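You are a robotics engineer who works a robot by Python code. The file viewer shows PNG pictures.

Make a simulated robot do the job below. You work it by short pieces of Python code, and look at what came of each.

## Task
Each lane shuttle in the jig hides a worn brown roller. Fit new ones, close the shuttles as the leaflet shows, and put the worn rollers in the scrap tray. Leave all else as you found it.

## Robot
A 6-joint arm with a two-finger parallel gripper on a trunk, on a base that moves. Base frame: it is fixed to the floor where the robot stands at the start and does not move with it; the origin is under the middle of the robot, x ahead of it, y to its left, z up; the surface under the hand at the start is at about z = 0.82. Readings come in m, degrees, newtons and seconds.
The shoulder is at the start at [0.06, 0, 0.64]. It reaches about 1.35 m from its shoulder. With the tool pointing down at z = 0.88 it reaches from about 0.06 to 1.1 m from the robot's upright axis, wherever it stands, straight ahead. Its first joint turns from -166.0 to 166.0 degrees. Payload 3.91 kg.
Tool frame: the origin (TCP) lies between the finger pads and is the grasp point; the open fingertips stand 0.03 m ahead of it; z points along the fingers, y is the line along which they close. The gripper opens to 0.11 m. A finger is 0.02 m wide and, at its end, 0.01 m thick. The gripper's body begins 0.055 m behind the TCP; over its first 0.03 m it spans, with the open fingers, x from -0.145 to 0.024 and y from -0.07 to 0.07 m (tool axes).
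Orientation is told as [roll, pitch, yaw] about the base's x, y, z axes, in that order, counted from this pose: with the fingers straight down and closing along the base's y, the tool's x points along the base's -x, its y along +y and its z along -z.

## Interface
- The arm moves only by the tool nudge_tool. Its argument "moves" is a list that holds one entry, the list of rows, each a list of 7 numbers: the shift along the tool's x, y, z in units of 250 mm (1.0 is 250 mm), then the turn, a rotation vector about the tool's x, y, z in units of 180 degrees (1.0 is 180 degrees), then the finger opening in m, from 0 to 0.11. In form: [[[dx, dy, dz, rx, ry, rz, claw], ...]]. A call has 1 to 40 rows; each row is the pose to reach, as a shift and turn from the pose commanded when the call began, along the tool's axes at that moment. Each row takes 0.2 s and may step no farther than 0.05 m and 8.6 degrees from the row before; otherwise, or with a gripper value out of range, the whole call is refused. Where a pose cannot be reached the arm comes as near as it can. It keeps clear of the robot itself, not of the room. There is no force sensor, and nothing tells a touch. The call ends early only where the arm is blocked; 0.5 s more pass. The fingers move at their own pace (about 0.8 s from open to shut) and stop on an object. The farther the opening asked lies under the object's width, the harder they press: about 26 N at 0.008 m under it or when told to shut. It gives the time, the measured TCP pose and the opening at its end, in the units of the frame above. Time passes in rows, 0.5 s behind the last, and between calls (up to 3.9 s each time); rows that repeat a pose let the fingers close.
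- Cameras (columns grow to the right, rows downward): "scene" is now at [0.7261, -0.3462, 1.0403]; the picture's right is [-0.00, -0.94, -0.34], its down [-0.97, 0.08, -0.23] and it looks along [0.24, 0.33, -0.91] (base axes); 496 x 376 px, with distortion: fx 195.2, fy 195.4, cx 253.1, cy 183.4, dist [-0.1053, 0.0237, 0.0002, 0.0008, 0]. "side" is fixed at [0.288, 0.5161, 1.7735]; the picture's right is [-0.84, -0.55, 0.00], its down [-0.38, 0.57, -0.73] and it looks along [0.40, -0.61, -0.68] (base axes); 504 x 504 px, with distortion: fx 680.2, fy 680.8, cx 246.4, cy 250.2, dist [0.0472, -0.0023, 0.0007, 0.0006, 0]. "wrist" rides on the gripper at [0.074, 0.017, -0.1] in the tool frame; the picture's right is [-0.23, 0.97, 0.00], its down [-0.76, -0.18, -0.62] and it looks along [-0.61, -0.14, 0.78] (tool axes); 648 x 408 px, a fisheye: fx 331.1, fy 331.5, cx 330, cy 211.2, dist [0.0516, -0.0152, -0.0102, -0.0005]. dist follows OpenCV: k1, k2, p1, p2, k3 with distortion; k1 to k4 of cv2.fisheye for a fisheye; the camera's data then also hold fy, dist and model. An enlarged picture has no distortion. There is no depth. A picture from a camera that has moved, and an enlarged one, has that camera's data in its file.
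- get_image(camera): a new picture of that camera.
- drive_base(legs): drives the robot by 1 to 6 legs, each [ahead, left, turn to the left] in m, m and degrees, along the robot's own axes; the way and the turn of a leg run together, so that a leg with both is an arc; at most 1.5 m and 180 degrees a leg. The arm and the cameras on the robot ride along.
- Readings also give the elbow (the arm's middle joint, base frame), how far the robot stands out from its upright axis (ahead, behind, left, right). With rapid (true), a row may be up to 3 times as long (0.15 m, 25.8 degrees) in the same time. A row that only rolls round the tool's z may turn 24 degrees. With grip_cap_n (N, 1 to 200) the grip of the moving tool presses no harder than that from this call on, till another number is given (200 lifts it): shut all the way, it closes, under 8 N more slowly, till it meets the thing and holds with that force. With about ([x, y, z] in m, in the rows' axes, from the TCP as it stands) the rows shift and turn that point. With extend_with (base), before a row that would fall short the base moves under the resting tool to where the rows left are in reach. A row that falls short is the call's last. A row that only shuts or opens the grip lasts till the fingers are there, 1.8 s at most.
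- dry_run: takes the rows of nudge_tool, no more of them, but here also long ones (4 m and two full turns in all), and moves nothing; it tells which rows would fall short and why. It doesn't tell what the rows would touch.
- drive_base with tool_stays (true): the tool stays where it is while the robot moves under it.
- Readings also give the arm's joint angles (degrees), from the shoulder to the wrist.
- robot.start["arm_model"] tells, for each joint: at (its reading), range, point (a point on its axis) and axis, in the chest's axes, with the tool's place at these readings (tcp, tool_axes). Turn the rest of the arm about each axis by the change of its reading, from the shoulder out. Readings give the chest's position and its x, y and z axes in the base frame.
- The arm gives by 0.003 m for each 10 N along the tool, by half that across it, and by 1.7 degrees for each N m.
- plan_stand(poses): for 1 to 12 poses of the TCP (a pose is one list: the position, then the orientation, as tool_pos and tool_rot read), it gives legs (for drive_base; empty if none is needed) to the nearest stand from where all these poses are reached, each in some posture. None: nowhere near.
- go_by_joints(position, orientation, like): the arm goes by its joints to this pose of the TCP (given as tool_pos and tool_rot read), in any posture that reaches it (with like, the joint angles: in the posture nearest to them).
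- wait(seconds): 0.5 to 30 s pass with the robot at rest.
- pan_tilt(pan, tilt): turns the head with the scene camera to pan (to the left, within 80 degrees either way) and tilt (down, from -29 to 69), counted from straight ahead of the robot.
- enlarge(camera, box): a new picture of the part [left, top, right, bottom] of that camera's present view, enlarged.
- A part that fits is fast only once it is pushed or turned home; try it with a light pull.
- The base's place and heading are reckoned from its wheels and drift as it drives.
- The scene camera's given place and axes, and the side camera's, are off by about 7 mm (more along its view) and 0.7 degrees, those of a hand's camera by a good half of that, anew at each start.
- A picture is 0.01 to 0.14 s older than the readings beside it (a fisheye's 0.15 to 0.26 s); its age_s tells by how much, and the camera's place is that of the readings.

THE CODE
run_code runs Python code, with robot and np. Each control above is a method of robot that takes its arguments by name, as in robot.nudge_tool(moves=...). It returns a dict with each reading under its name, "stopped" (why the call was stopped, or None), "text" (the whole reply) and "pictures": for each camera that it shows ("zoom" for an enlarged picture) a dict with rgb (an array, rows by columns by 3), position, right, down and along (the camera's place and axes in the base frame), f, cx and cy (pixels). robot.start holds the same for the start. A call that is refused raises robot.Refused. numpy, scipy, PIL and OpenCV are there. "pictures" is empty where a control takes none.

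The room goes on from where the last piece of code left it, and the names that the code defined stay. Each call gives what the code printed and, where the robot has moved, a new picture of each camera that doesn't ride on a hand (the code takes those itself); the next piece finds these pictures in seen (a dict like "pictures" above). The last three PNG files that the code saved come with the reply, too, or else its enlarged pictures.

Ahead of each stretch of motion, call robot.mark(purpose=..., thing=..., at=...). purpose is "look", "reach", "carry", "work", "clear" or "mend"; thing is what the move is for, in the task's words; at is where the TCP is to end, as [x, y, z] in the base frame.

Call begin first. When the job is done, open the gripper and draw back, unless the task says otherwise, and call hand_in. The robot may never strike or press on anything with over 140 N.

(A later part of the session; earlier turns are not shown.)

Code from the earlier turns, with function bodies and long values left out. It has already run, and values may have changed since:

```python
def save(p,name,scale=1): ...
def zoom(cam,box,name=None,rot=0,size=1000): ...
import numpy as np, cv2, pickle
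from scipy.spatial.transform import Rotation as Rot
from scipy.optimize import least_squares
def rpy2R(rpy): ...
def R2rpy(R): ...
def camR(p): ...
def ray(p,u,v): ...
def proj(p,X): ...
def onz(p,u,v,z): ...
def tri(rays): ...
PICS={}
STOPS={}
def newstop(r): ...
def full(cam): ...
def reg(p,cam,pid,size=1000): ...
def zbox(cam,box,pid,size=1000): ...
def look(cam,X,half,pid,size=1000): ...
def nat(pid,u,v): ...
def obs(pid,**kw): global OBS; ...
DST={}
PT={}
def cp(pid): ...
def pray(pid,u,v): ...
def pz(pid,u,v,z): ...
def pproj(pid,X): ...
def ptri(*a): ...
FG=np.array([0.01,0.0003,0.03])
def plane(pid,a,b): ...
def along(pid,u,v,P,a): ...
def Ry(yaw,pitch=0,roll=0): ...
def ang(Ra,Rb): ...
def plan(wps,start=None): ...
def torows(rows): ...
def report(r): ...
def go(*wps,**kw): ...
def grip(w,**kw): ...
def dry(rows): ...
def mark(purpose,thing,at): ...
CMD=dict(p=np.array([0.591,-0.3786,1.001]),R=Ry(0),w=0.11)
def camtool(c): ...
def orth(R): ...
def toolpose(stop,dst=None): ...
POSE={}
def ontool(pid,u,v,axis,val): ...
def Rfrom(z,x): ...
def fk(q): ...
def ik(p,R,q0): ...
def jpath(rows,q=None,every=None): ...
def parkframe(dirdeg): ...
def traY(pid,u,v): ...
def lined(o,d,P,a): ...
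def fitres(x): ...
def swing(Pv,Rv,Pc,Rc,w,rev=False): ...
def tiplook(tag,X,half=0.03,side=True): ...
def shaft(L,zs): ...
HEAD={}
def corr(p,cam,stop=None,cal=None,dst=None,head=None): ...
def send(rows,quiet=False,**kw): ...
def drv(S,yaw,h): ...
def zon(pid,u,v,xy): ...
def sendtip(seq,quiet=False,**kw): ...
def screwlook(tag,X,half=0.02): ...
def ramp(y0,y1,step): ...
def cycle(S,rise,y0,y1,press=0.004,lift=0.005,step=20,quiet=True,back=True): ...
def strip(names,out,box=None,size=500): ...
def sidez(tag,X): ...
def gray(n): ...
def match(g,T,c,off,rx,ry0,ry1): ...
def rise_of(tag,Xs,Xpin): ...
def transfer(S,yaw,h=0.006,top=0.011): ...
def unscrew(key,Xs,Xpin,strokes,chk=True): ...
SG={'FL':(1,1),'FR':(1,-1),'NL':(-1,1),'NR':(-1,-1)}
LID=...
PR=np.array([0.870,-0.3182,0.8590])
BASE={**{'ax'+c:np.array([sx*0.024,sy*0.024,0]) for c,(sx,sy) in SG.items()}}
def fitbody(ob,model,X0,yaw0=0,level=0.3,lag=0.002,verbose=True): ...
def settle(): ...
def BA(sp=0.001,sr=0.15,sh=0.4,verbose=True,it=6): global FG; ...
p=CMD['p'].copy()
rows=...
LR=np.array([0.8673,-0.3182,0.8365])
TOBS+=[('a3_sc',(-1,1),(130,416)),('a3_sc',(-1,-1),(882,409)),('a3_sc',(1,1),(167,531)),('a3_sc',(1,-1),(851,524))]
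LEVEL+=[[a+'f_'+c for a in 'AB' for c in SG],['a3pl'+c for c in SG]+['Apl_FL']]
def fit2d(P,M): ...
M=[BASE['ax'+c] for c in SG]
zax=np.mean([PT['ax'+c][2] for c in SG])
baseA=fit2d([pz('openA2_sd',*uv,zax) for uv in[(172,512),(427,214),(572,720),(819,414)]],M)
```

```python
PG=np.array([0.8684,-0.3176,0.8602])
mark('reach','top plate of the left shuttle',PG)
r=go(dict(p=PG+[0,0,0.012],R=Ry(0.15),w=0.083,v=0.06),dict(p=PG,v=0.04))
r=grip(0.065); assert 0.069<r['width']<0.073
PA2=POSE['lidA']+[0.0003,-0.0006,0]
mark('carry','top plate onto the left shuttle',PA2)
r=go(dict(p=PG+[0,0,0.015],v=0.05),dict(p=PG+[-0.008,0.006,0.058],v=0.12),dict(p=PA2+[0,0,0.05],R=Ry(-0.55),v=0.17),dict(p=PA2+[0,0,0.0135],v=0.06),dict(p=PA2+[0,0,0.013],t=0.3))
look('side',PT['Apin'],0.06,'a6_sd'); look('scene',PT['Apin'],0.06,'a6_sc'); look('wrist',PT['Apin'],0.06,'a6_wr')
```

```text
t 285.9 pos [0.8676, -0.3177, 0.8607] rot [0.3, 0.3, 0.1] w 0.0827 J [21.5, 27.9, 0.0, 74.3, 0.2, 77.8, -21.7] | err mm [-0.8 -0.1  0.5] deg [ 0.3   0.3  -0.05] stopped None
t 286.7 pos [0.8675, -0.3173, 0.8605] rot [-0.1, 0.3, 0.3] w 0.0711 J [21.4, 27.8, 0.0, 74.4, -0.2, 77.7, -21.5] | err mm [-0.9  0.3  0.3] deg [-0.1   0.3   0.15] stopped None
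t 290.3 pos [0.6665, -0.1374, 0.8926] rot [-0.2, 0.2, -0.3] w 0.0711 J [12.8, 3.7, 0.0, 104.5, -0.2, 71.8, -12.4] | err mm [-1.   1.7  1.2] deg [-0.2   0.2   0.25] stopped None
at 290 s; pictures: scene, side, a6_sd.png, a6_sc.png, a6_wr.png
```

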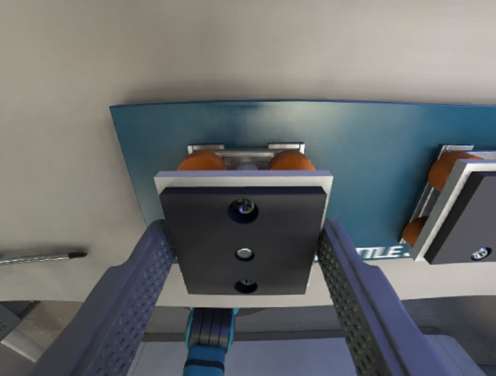

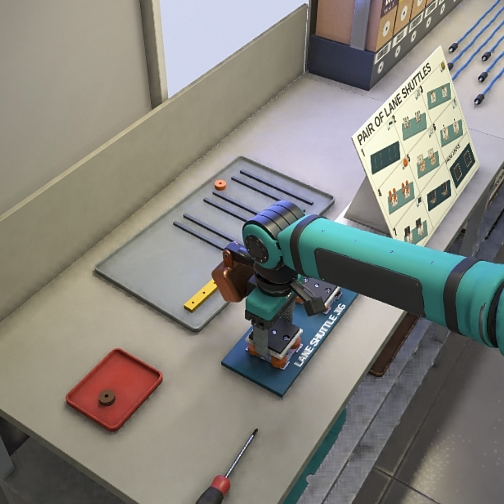

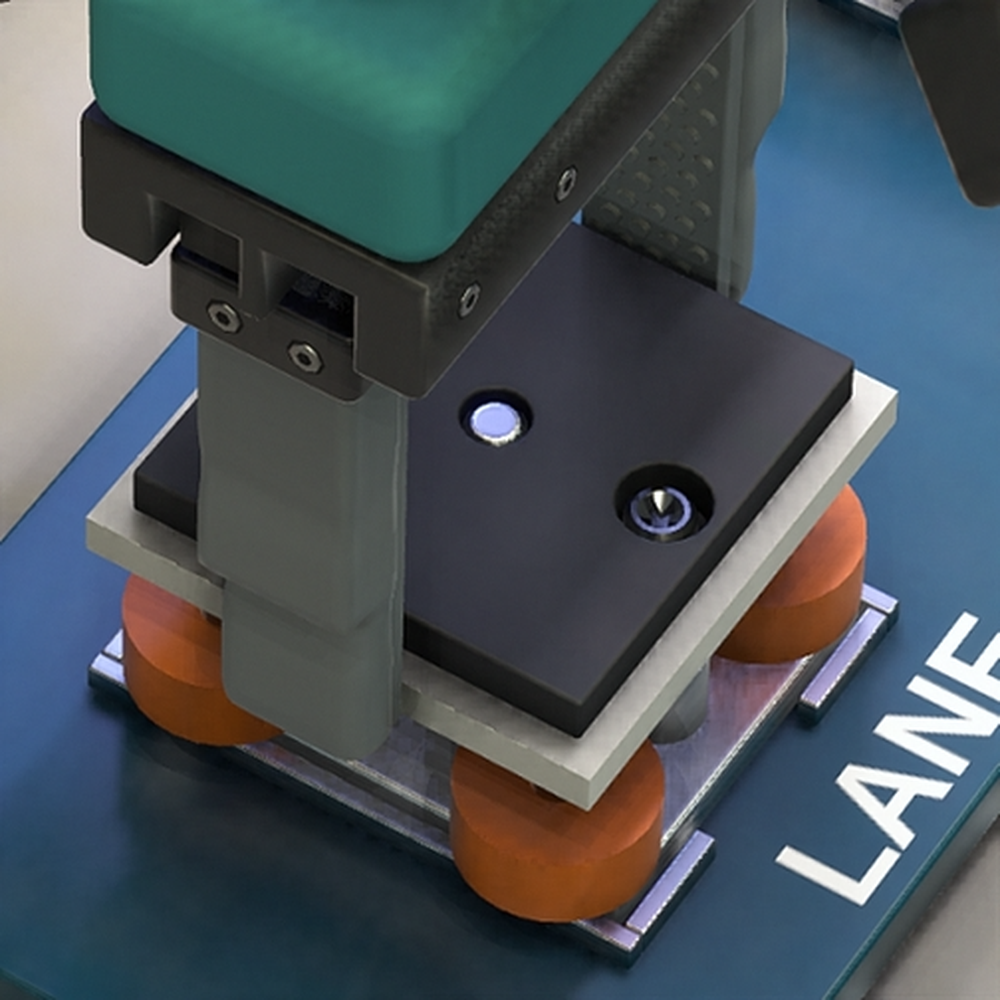

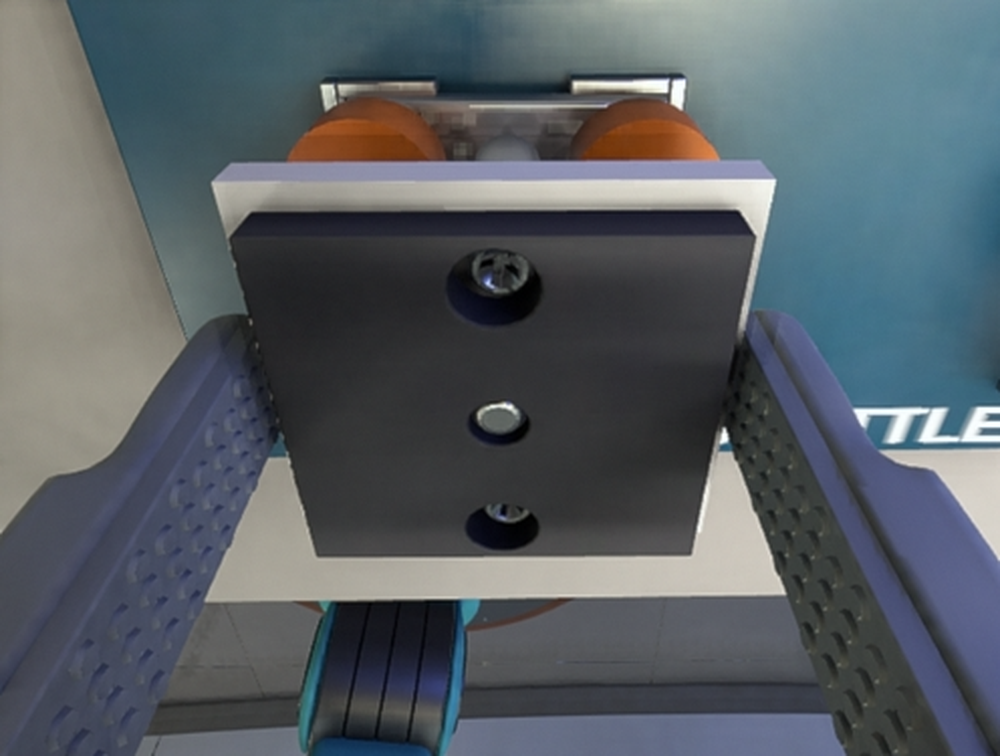

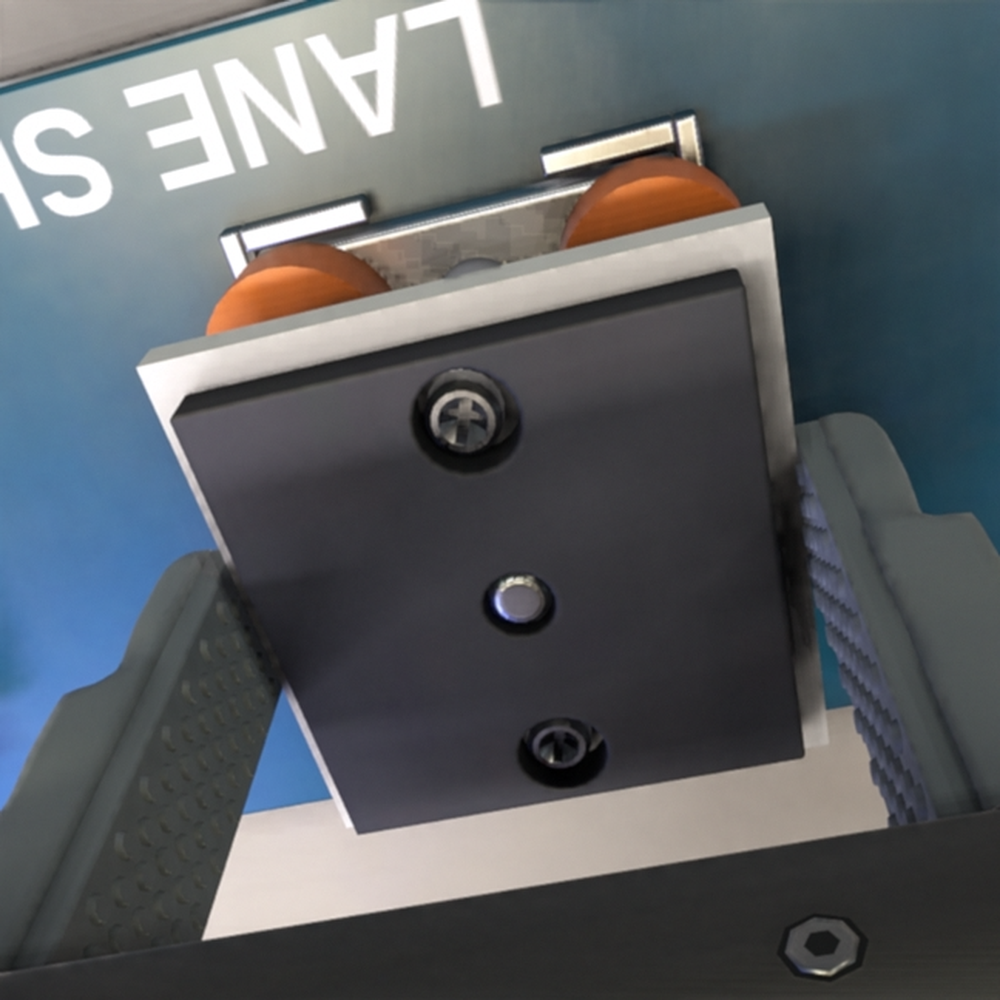

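```python
def fitworld(ob,model,X0,yaw0=0,level=1.0,lag=0.0005):
    st=[PICS[p]['stop'] for p in ob if PICS[p]['cam']!='side'][0]
    def res(x,det=False):
        Rb=Rot.from_rotvec([x[3],x[4],0]).as_matrix()@Rot.from_rotvec([0,0,x[5]]).as_matrix(); r=[]; dst={st:x[8:14]}; t,R=toolpose(st,dst)
        for pid,o in ob.items():
            P=PICS[pid]; q=corr(P['p'],P['cam'],st,dst=dst,head={st:x[6:8]})
            for n,uv in o.items():
                wgt=1.5
                if isinstance(n,tuple): X=t+R@np.array([n[0]*FG[0],n[1]*(STOPS[st]['width']/2+FG[1]),FG[2]]); wgt=4
                elif n in model: X=x[:3]+Rb@model[n]
                else: X=PT[n]-(np.array([0,0,x[14]]) if P['cam']=='wrist' else 0)
                e=(proj(q,X)+.5)*P['s']-.5-np.array(uv); r+=list(e/wgt)
                if det and np.abs(e).max()>3.5: print('  resid',pid,n,np.round(e,1))
        return np.r_[r,x[3:5]/np.radians(level),x[6:8]/np.radians(0.5),x[8:11]/0.002,x[11:14]/np.radians(0.25),x[14]/lag]
    s=least_squares(res,np.r_[X0,0,0,np.radians(yaw0),np.zeros(9)],x_scale=1e-3); res(s.x,True); HEAD[st]=s.x[6:8]; DST[st]=s.x[8:14]
    print('body',s.x[:3],'tilt',np.round(np.degrees(s.x[3:5]),2),'yaw',round(np.degrees(s.x[5]),2),'rms',round(np.sqrt((s.fun**2).mean()),2),'tool-cmd',np.round((toolpose(st)[0]-CMD['p'])*1000,2))
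    return s.x[:3],np.degrees(s.x[5]),np.degrees(s.x[3:5])
L,yw,tl=fitworld({'a6_sd':{'plFL':(86,517),'plNL':(589,779),'plNR':(897,391),'pdFL':(134,472),'pdNL':(580,705),'pdNR':(853,361),'pin':(496,422)},
 'a6_sc':{'plFL':(212,182),'plFR':(777,179),'pdFL':(230,240),'pdFR':(756,237),'pdNL':(317,556),'pdNR':(691,554),'pin':(498,417),'Af_FL':(321,84),'Af_FR':(686,79)},
 'a6_wr':{'plNR':(137,368),'plNL':(771,218),'pdNR':(171,420),'pdNL':(743,286),'pdFL':(804,756),'pdFR':(358,834),'pin':(519,599),'Af_NR':(220,236),'Af_NL':(696,115)}},LID,[0.6656,-0.139,0.8675],-0.5)
print('base-lid mm',(baseA[0]-L[:2])*1000,'yaw',baseA[1]+0.1-yw,'height',L[2]-0.8544)
```

```text
body [ 0.6662 -0.1385  0.8687] tilt [-0.48 -0.25] yaw -0.41 rms 0.66 tool-cmd [-1.11  0.89  2.22]
base-lid mm [-0.6162 -0.6797] yaw -0.16501481547307673 height 0.014333012885327623
at 290 s; pictures: none, as the robot has not moved
```

```python
Rn=Rot.from_rotvec(np.radians([0.4,0.2,-0.15])).as_matrix()@CMD['R']
P1=CMD['p']+[-0.0005,-0.00085,0]
r=go(dict(p=P1-[0,0,0.002],R=Rn,v=0.008),dict(p=P1-[0,0,0.0075],v=0.01),dict(p=P1-[0,0,0.0077],t=0.25))
look('side',PT['Apin'],0.06,'a7_sd'); look('scene',PT['Apin'],0.06,'a7_sc'); look('wrist',PT['Apin'],0.06,'a7_wr')
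```

```text
t 292.0 pos [0.6665, -0.1385, 0.8847] rot [0.3, 0.3, -0.9] w 0.0711 J [13.0, 3.9, 0.0, 105.1, 0.3, 71.1, -12.3] | err mm [-0.5  1.4  1. ] deg [-0.1  0.1 -0.2] stopped None
at 292 s; pictures: scene, side, a7_sd.png, a7_sc.png, a7_wr.png
```

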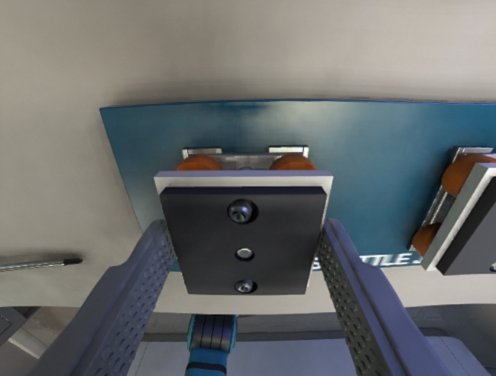

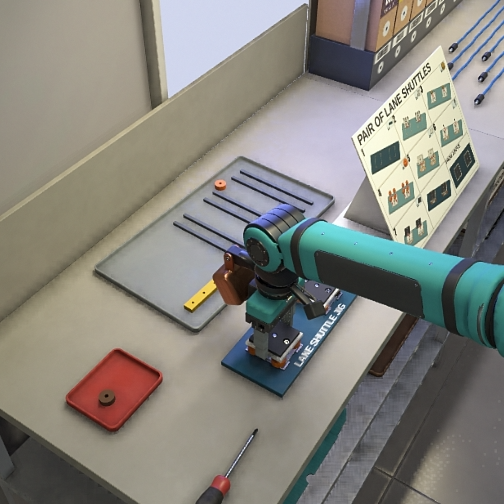

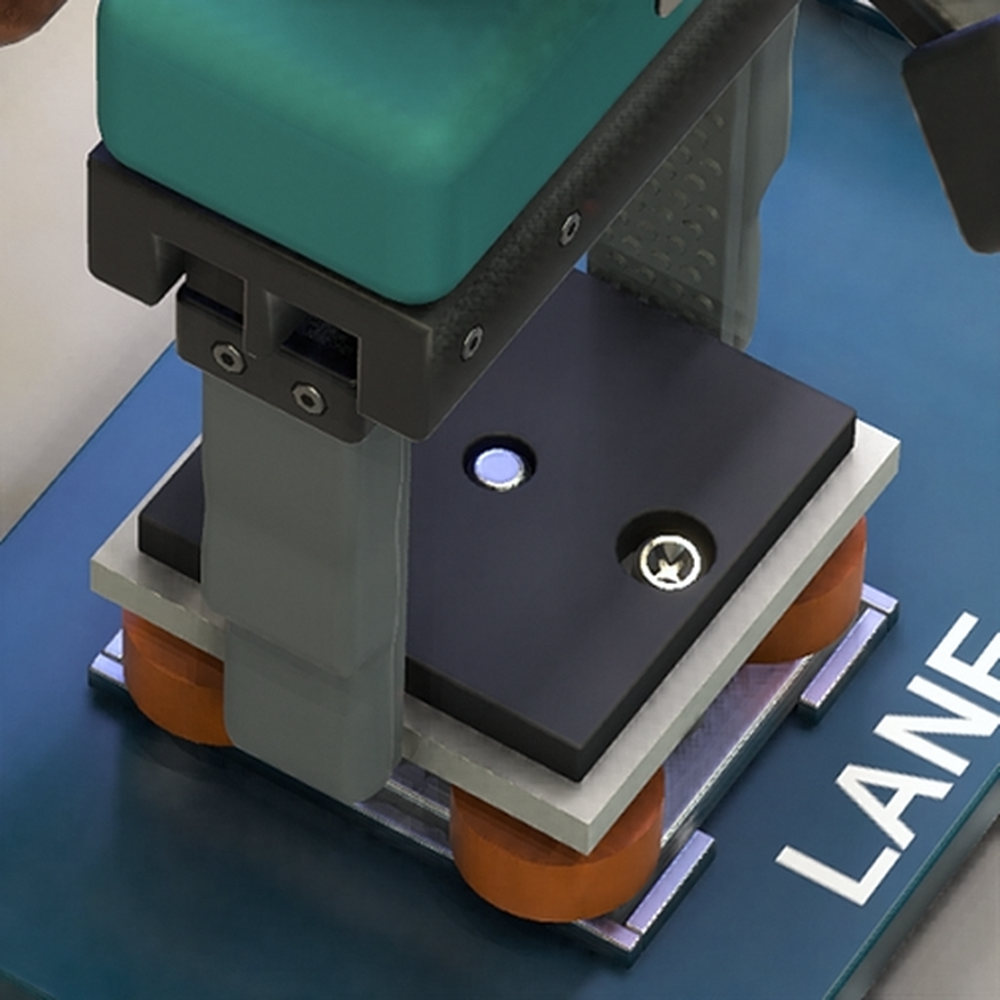

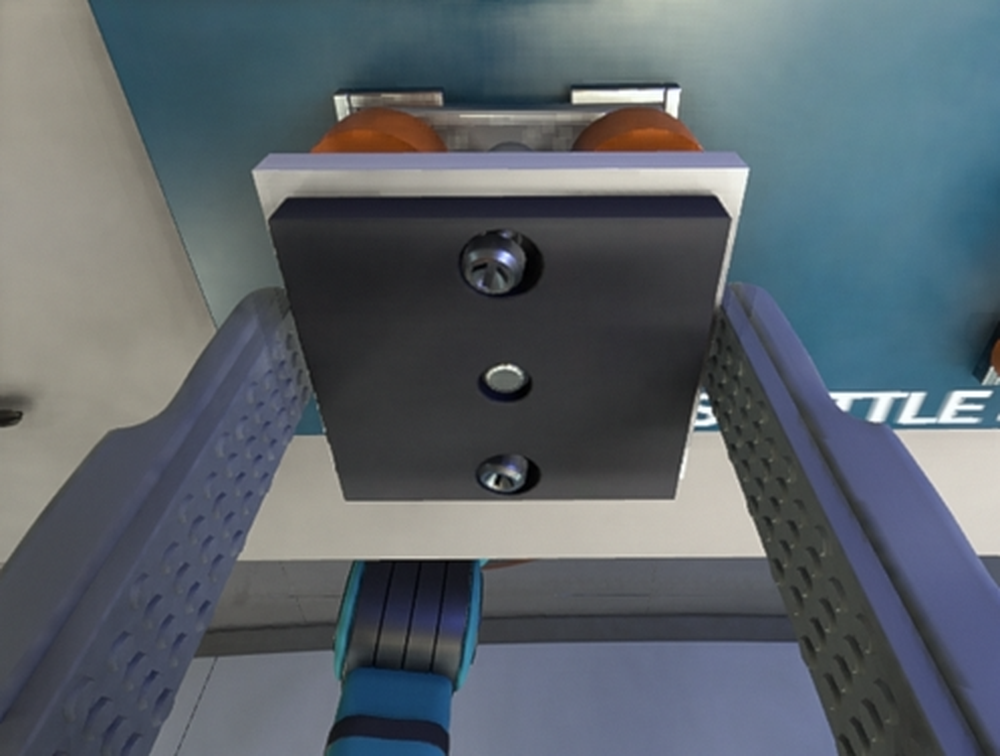

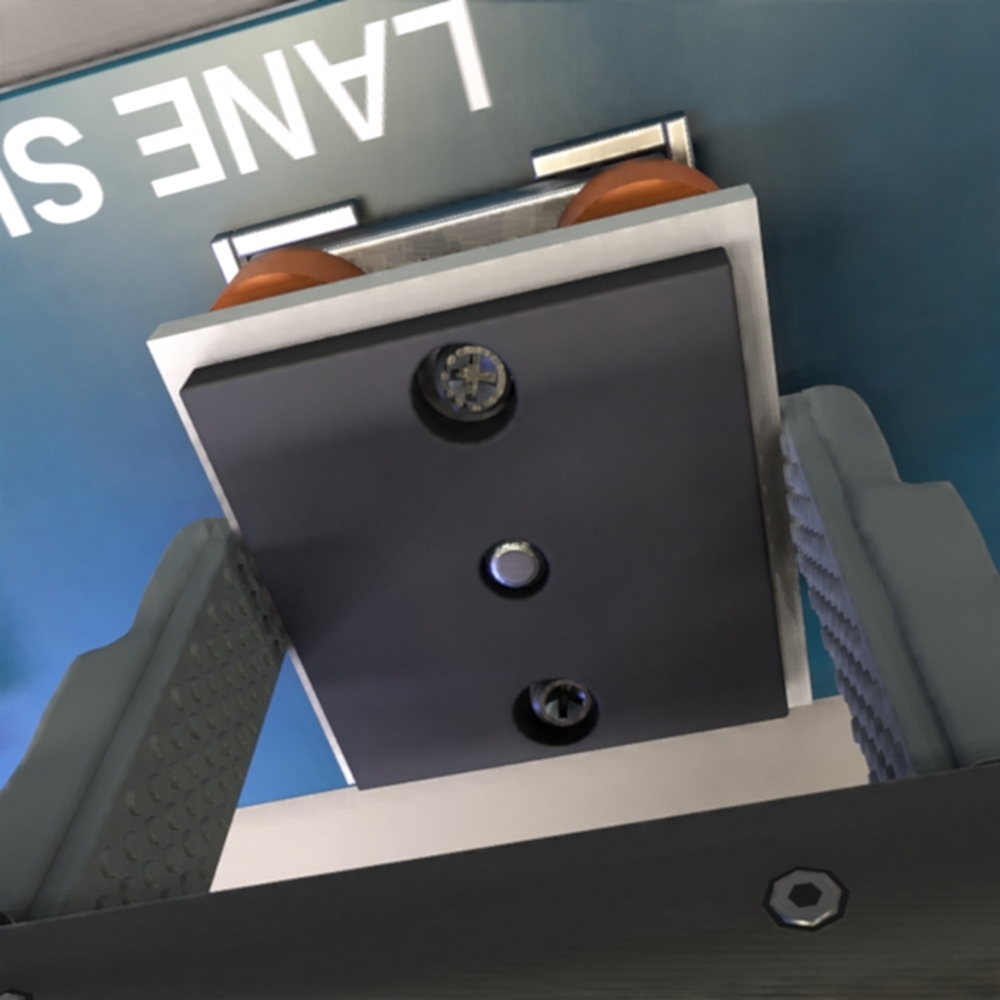

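```python
L,yw,tl=fitworld({'a7_sd':{'plFL':(91,560),'plNL':(587,823),'plNR':(900,440),'pdFL':(139,515),'pdNL':(580,750),'pdNR':(856,409),'pin':(499,467)},
 'a7_sc':{'plFL':(252,170),'plFR':(749,168),'pdFL':(269,221),'pdFR':(730,219),'pdNL':(344,499),'pdNR':(674,498),'pin':(505,376),'Af_FL':(334,96),'Af_FR':(680,89)},
 'a7_wr':{'plNR':(147,342),'plNL':(756,197),'pdNR':(180,392),'pdNL':(730,262),'pdFL':(788,716),'pdFR':(359,790),'pin':(515,564),'Af_NR':(211,242),'Af_NL':(686,118)}},LID,[0.6656,-0.139,0.861],-0.5)
print('base-lid mm',(baseA[0]-L[:2])*1000,'yaw',baseA[1]+0.1-yw,'height',L[2]-0.8544)
Rl=Rot.from_euler('z',yw,degrees=True)
print('N head',(tri([pray('a7_sd',670,563),pray('a7_wr',476,378),pray('a7_sc',500,478)])[0]-L-Rl.apply([-0.024,0,0]))*1000)
print('F head',(tri([pray('a7_wr',564,703),pray('a7_sc',492,274)])[0]-L-Rl.apply([0.024,0,0]))*1000)
look('wrist',L+[-0.024,0,0.005],0.012,'z1'); look('scene',L+[0.024,0,0.005],0.012,'z2'); look('side',L+[-0.024,0,0.0],0.025,'z3')
```

```text
body [ 0.6656 -0.1386  0.8604] tilt [-0.13 -0.03] yaw -0.94 rms 0.72 tool-cmd [-1.2   1.38  1.59]
base-lid mm [ 0.0647 -0.5549] yaw 0.3657716858944018 height 0.00596021207205355
N head [-1.4273  1.6321  6.5707]
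F head [-1.4964  1.3549  7.0664]
at 292 s; pictures: z1.png, z2.png, z3.png
```

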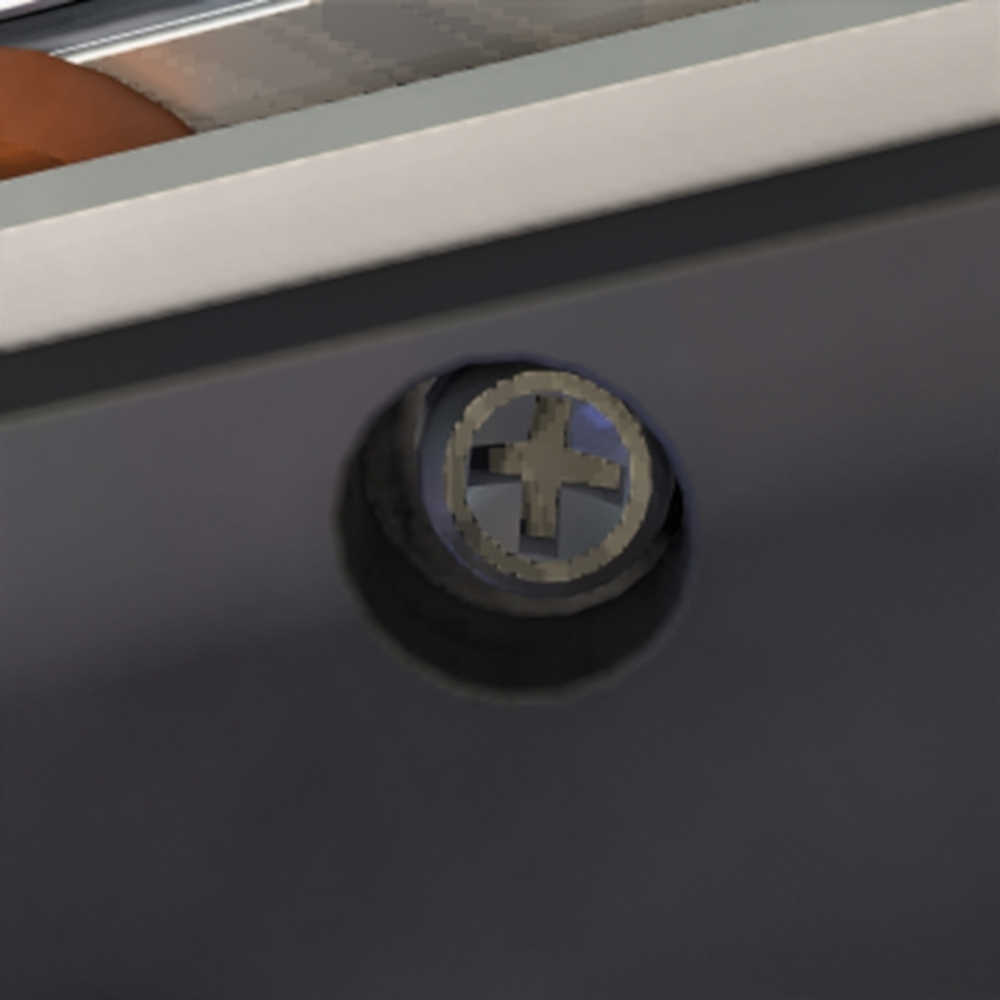

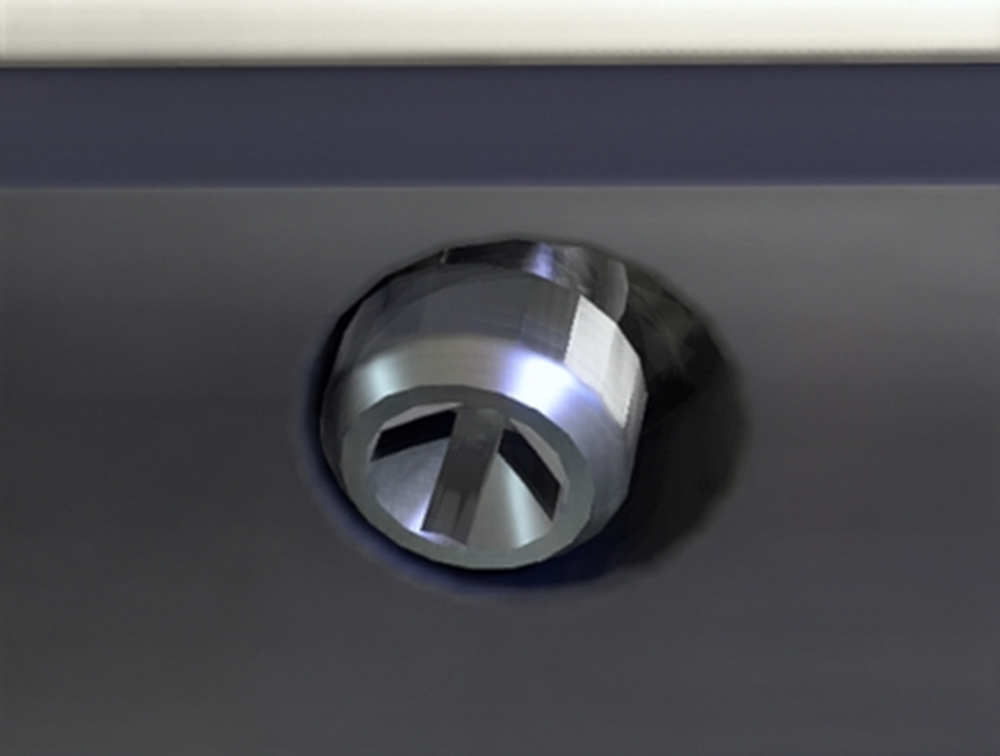

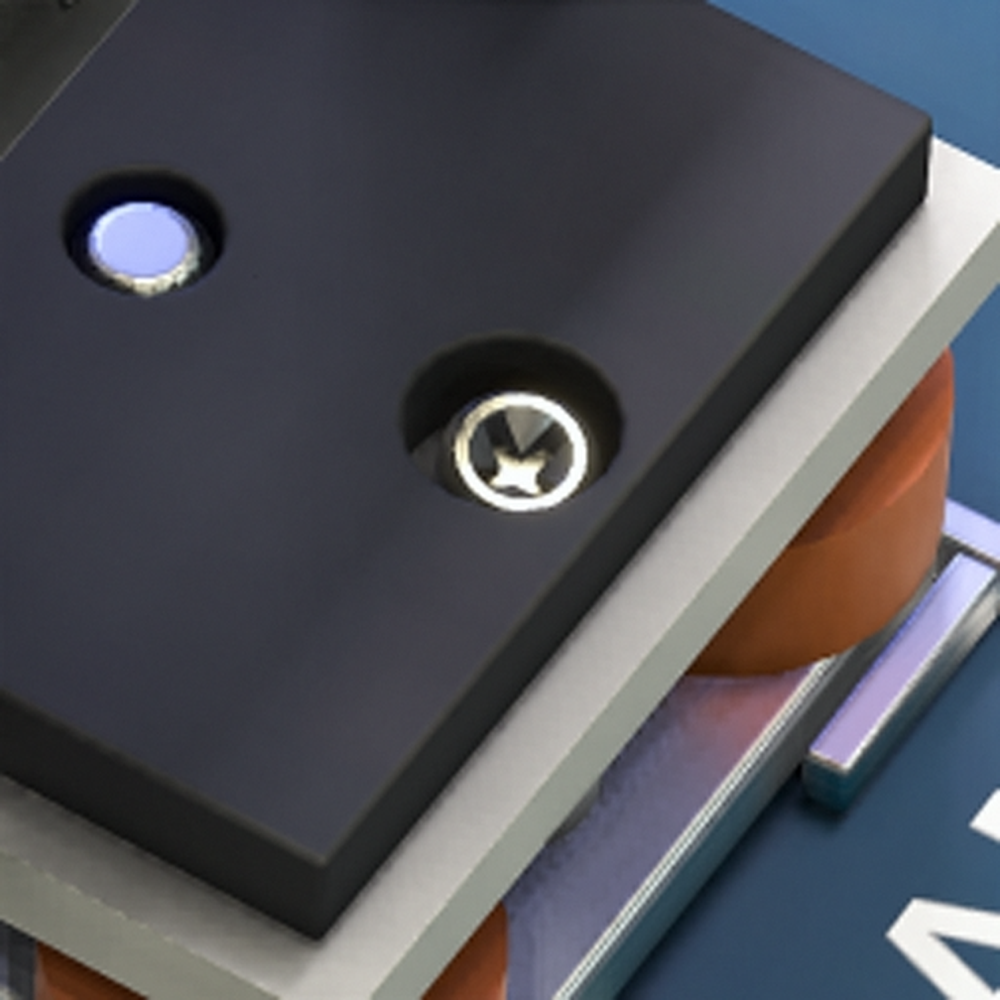

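```python
mark('mend','screws of the left shuttle into their holes',CMD['p'])
P2=CMD['p'].copy(); Rn2=Rot.from_rotvec(np.radians([0,0,0.35])).as_matrix()@CMD['R']
r=go(dict(p=P2+[-0.0016,0.0012,0.0002],R=Rn2,v=0.004),dict(t=0.2))
def lidlook(tag,X): look('side',X,0.06,tag+'_sd'); look('scene',X,0.06,tag+'_sc'); look('wrist',X,0.06,tag+'_wr')
lidlook('a8',PT['Apin'])
```

```text
t 293.3 pos [0.6643, -0.1377, 0.8855] rot [0.4, 0.3, -0.2] w 0.0711 J [12.9, 3.8, 0.0, 105.3, 0.3, 71.1, -12.7] | err mm [-1.1  1.   1.6] deg [0.   0.1  0.15] stopped None
at 293 s; pictures: scene, side, a8_sd.png, a8_sc.png, a8_wr.png
```

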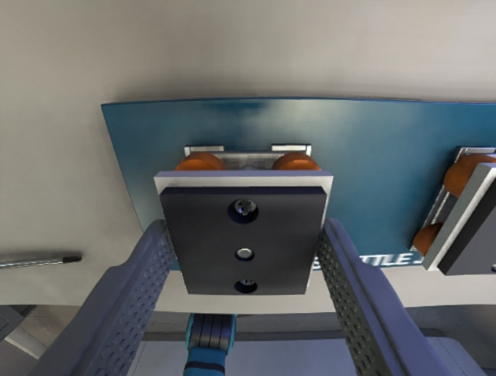

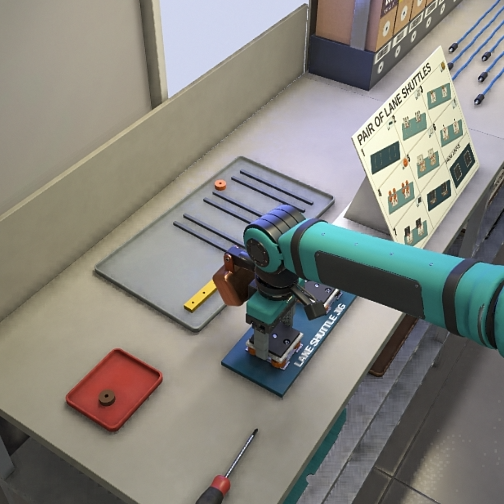

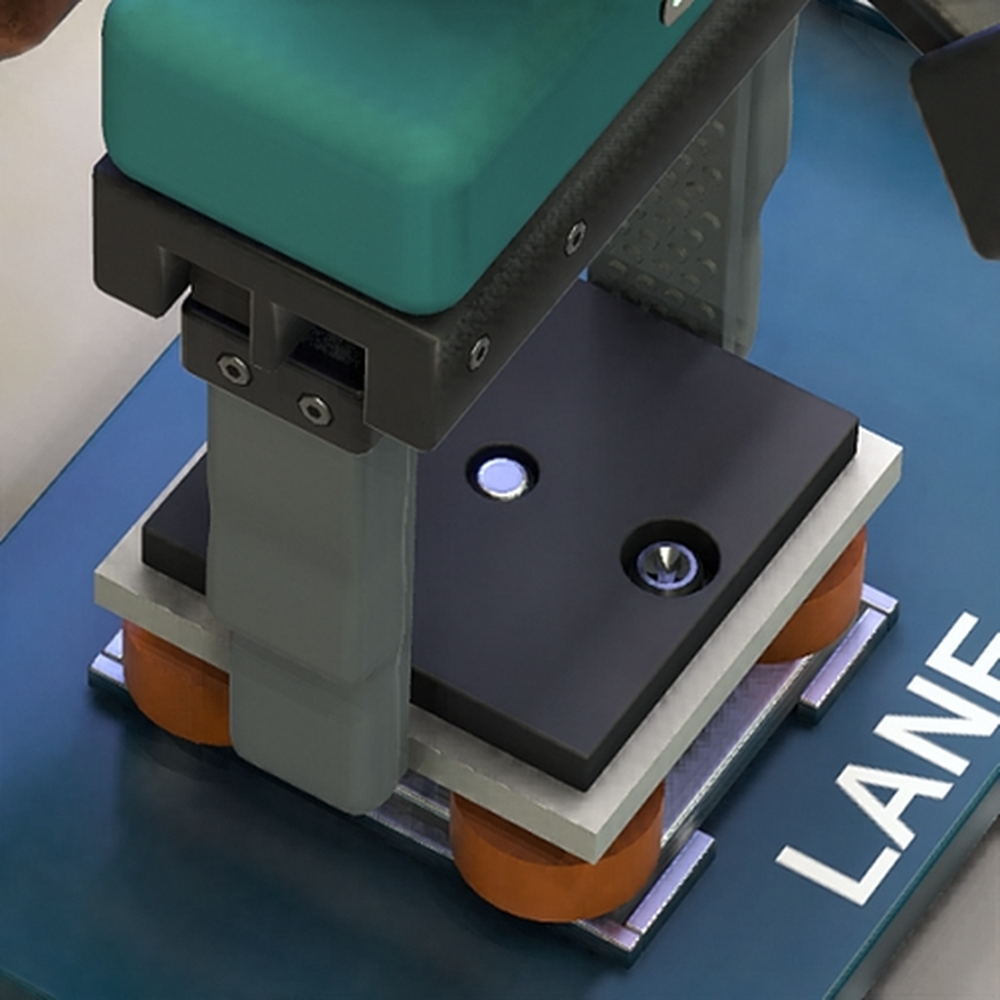

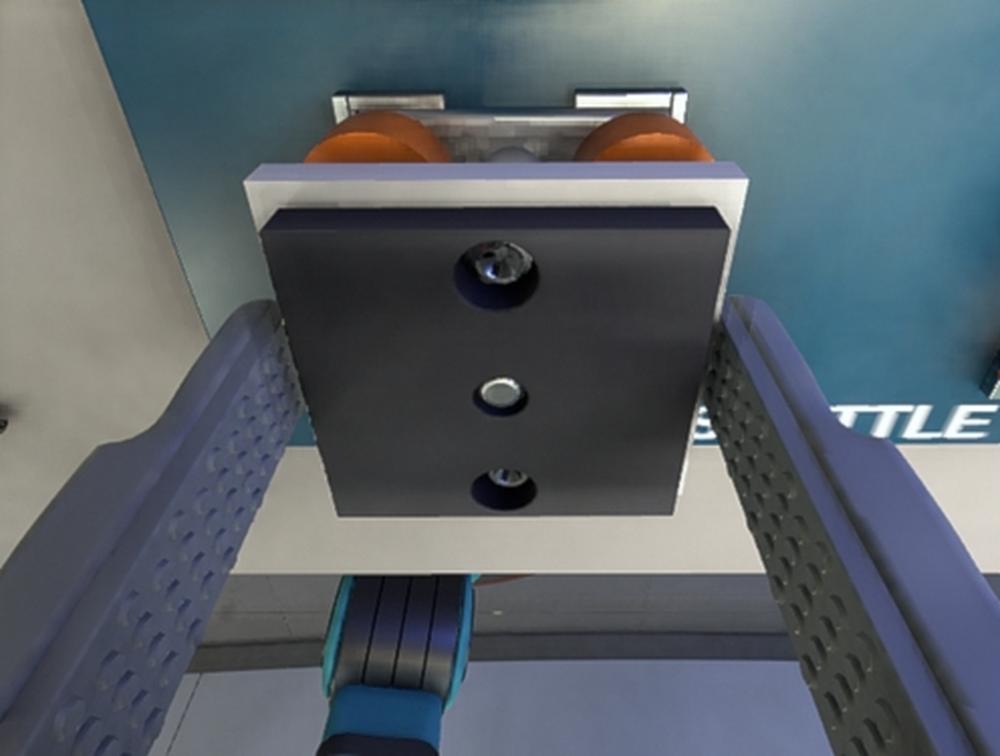

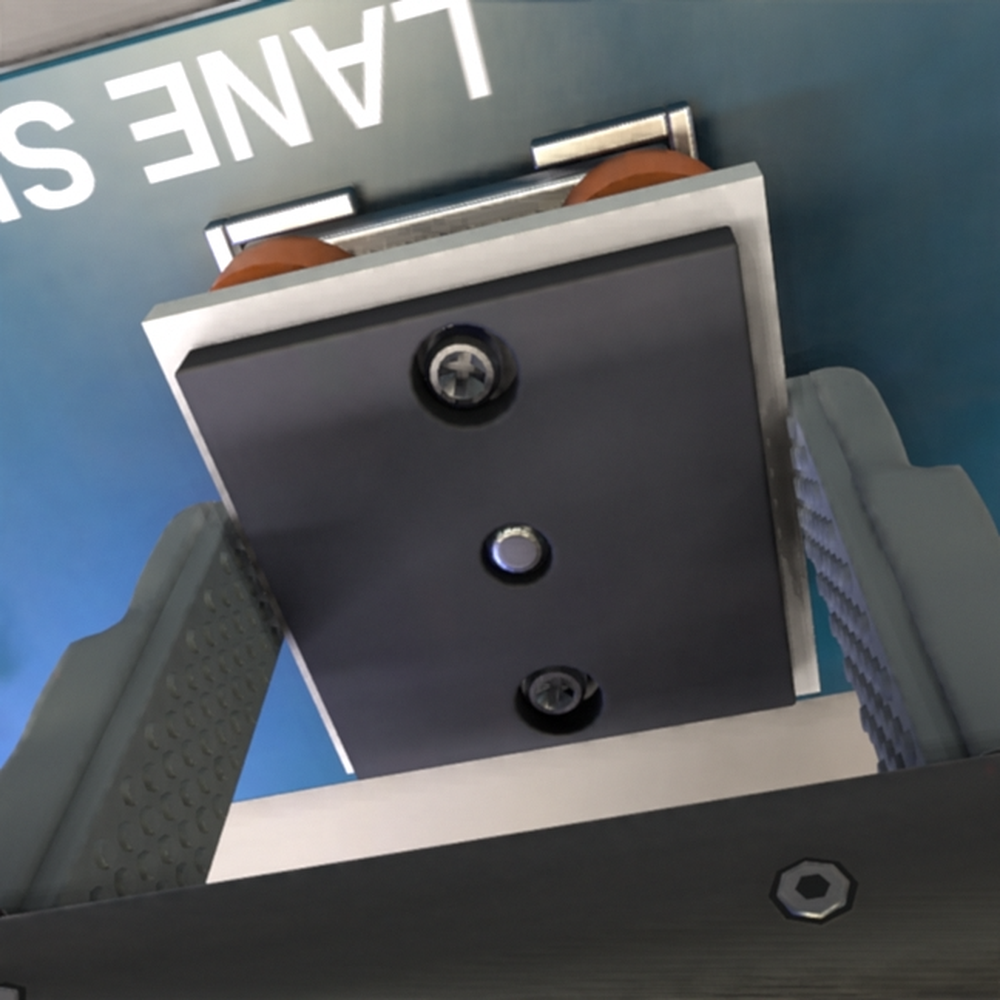

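```python
L,yw,tl=fitworld({'a8_sd':{'plFL':(95,571),'plNL':(596,833),'plNR':(902,447),'pdFL':(142,526),'pdNL':(589,760),'pdNR':(859,417),'pin':(502,477)},
 'a8_sc':{'plFL':(244,182),'plFR':(749,180),'pdFL':(261,233),'pdFR':(730,230),'pdNL':(337,516),'pdNR':(673,514),'pin':(500,390),'Af_FL':(332,97),'Af_FR':(686,94)},
 'a8_wr':{'plNR':(142,323),'plNL':(763,176),'plFL':(820,691),'pdNR':(175,374),'pdNL':(736,242),'pdFL':(795,703),'pin':(516,550),'Af_NR':(205,231),'Af_NL':(690,108)}},LID,[0.6656,-0.139,0.861],-0.5)
print('base-lid mm',(baseA[0]-L[:2])*1000,'yaw',baseA[1]+0.1-yw,'height',L[2]-0.8544)
print('N head',tri([pray('a8_sd',668,567),pray('a8_wr',462,375)])[0],'F head',tri([pray('a8_wr',555,692),pray('a8_sc',503,263)])[0], baseA)
```

```text
body [ 0.6644 -0.1377  0.8602] tilt [ 0.  -0.2] yaw -0.36 rms 0.77 tool-cmd [-0.79  1.07  1.23]
base-lid mm [ 1.1826 -1.4546] yaw -0.2089137004144797 height 0.005790823881405949
N head [ 0.6414 -0.1385  0.8636] F head [ 0.6889 -0.1387  0.8644] (array([ 0.6656, -0.1391]), np.float64(-0.6707346076449352))
at 293 s; pictures: none, as the robot has not moved
```

```python
P3=CMD['p']+[0.0015,-0.0017,0]; Rn3=Rot.from_rotvec(np.radians([0,0.1,-0.25])).as_matrix()@CMD['R']
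mark('carry','top plate onto the left shuttle',P3-[0,0,0.0055])
r=go(dict(p=P3,R=Rn3,v=0.005),dict(p=P3-[0,0,0.0042],v=0.006),dict(t=0.2))
lidlook('a9',PT['Apin'])
```

```text
t 295.7 pos [0.6667, -0.1391, 0.882] rot [0.4, 0.3, -0.2] w 0.0711 J [13.1, 4.1, 0.0, 105.4, 0.3, 70.8, -12.9] | err mm [-0.2  1.3  2.3] deg [ 0.  -0.   0.4] stopped None
at 296 s; pictures: scene, side, a9_sd.png, a9_sc.png, a9_wr.png
```

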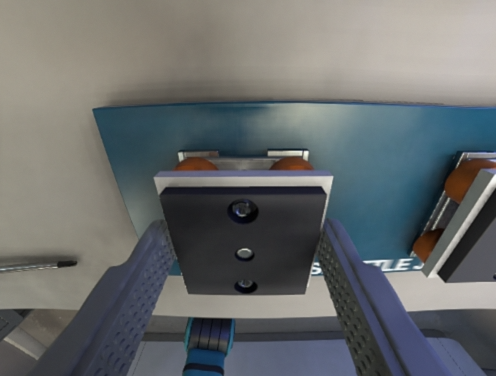

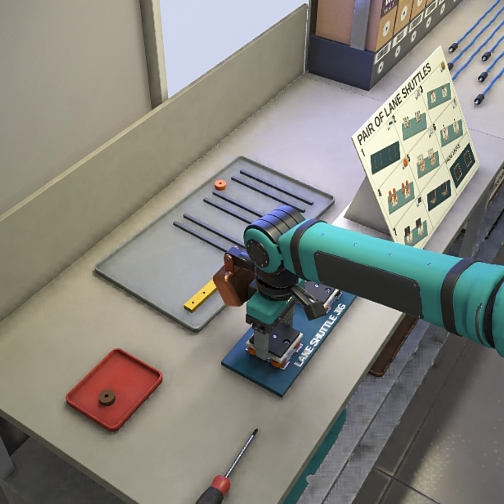

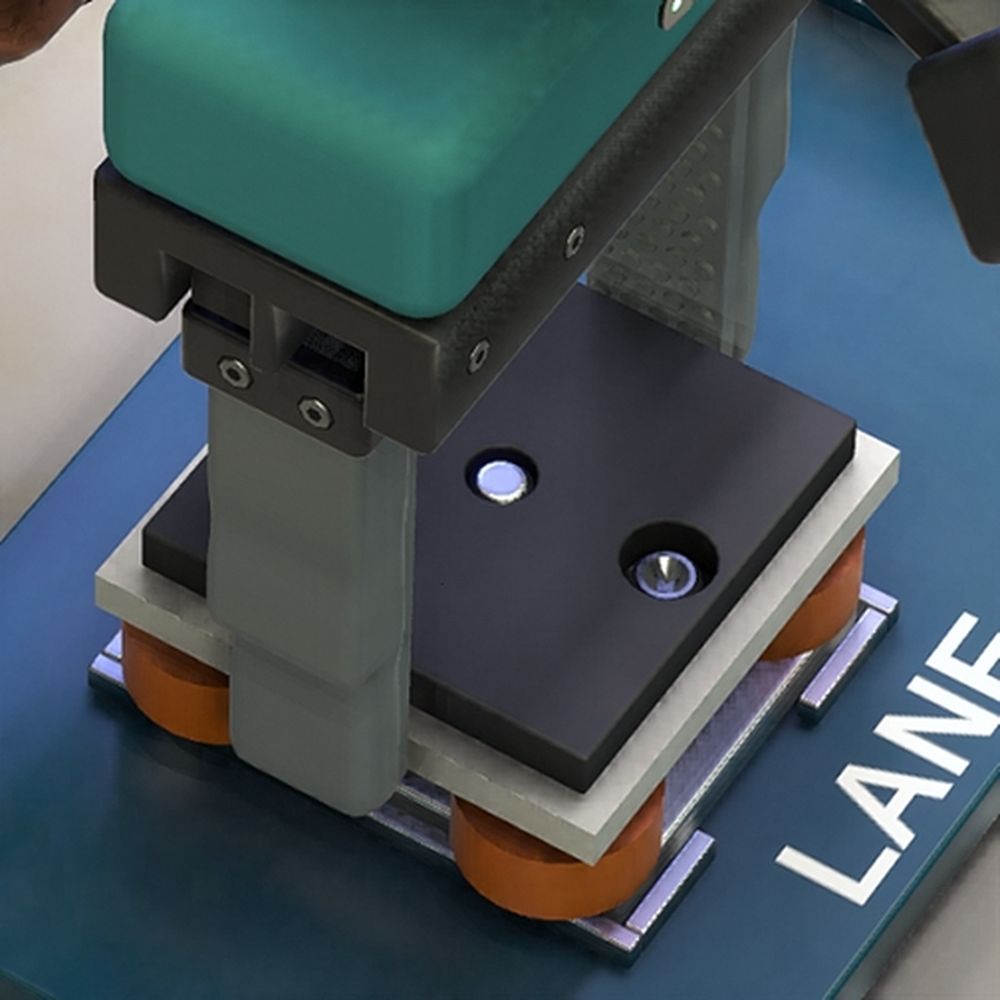

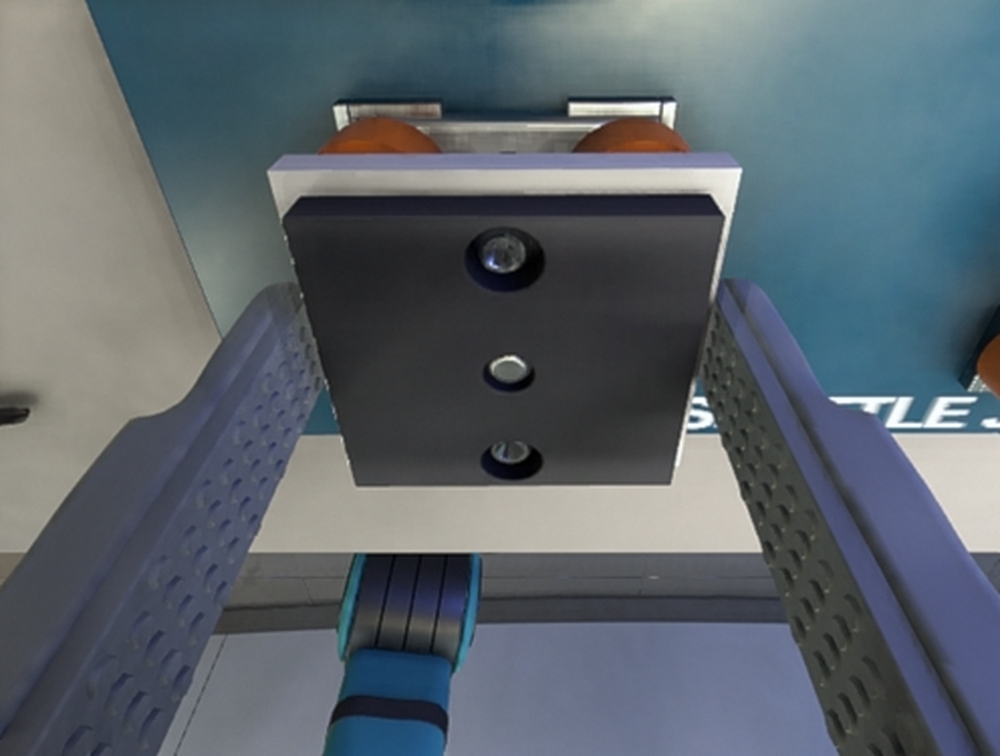

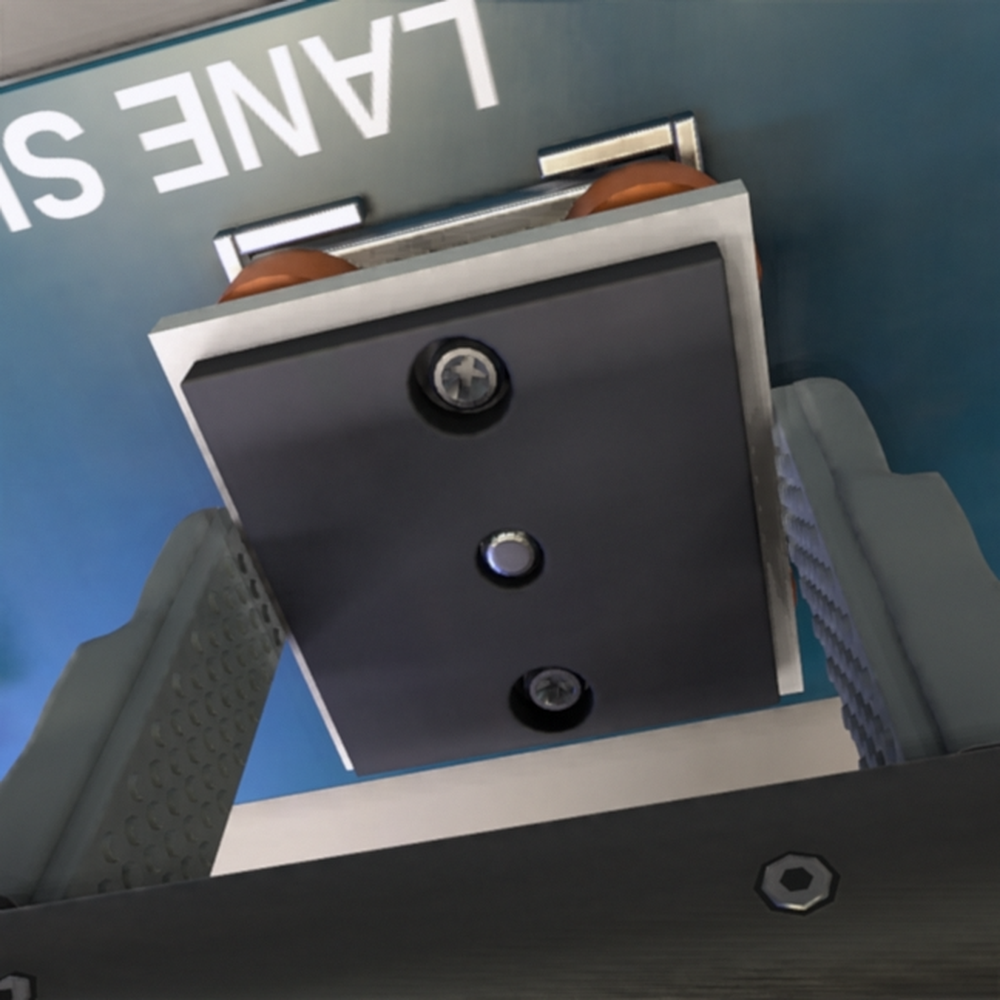

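```python
L,yw,tl=fitworld({'a9_sd':{'plFL':(95,574),'plNL':(595,835),'plNR':(901,449),'pdFL':(142,529),'pdNL':(588,762),'pdNR':(857,419),'pin':(502,480)},
 'a9_sc':{'plFL':(267,171),'plFR':(742,169),'pdFL':(283,219),'pdFR':(724,217),'pdNL':(356,485),'pdNR':(671,484),'pin':(509,368),'Af_FL':(333,105),'Af_FR':(676,102)},
 'a9_wr':{'plNR':(148,335),'plNL':(748,193),'plFL':(803,691),'plFR':(346,771),'pdNR':(181,383),'pdNL':(722,256),'pin':(510,553),'Af_NR':(214,239),'Af_NL':(694,117)}},LID,[0.6656,-0.139,0.857],-0.5)
print('base-lid mm',(baseA[0]-L[:2])*1000,'yaw',baseA[1]+0.1-yw,'height',L[2]-0.8544)
```

```text
body [ 0.6658 -0.1399  0.8566] tilt [-0.11 -0.17] yaw -0.37 rms 0.61 tool-cmd [-0.87  0.63  1.82]
base-lid mm [-0.1476  0.7074] yaw -0.20012565609665323 height 0.0022266532199930467
at 296 s; pictures: none, as the robot has not moved
```

```python
P4=CMD['p']+[0,0.0004,-0.0024]
r=go(dict(p=P4,v=0.006))
mark('clear','top plate of the left shuttle',P4+[0,0,0.04])
r=grip(0.083)
PB=np.array([0.6668,-0.2892,0.8784])
mark('reach','top plate of the right shuttle',PB)
r=go(dict(p=P4+[0,0,0.045],w=0.088,v=0.1),dict(p=PB+[0,0,0.05],R=Ry(0,0.2,0.3)),dict(p=PB+[0,0,0.0255],v=0.07),dict(p=PB+[0,0,0.025],t=0.25))
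look('side',PT['Apin'],0.06,'a10_sd'); look('scene',PT['Bpin'],0.06,'b5_sc'); look('wrist',PT['Bpin'],0.06,'b5_wr')
for c in ['FL','NL','NR']: print(pproj('a10_sd',PT['Apl_'+c]))
```

```text
t 296.9 pos [0.666, -0.1394, 0.8802] rot [0.4, 0.3, -0.2] w 0.0711 J [13.1, 4.1, 0.0, 105.6, 0.3, 70.5, -12.9] | err mm [-0.9  0.6  2.9] deg [ 0.  -0.   0.4] stopped None
t 297.5 pos [0.6641, -0.1388, 0.879] rot [0.4, 0.3, -0.4] w 0.0829 J [13.0, 4.1, 0.0, 105.6, 0.3, 70.5, -12.8] | err mm [-2.8  1.2  1.7] deg [ 0.  -0.   0.2] stopped None
t 300.1 pos [0.6665, -0.2891, 0.9048] rot [0.3, 0.5, 0.0] w 0.0882 J [25.6, 8.2, 0.0, 98.0, 0.1, 74.2, -25.8] | err mm [-0.3  0.1  1.4] deg [-0.   0.3 -0. ] stopped None
[ 94.6301 594.3111]
[596.696  855.2312]
[899.1868 467.363 ]
at 300 s; pictures: scene, side, a10_sd.png, b5_sc.png, b5_wr.png
```

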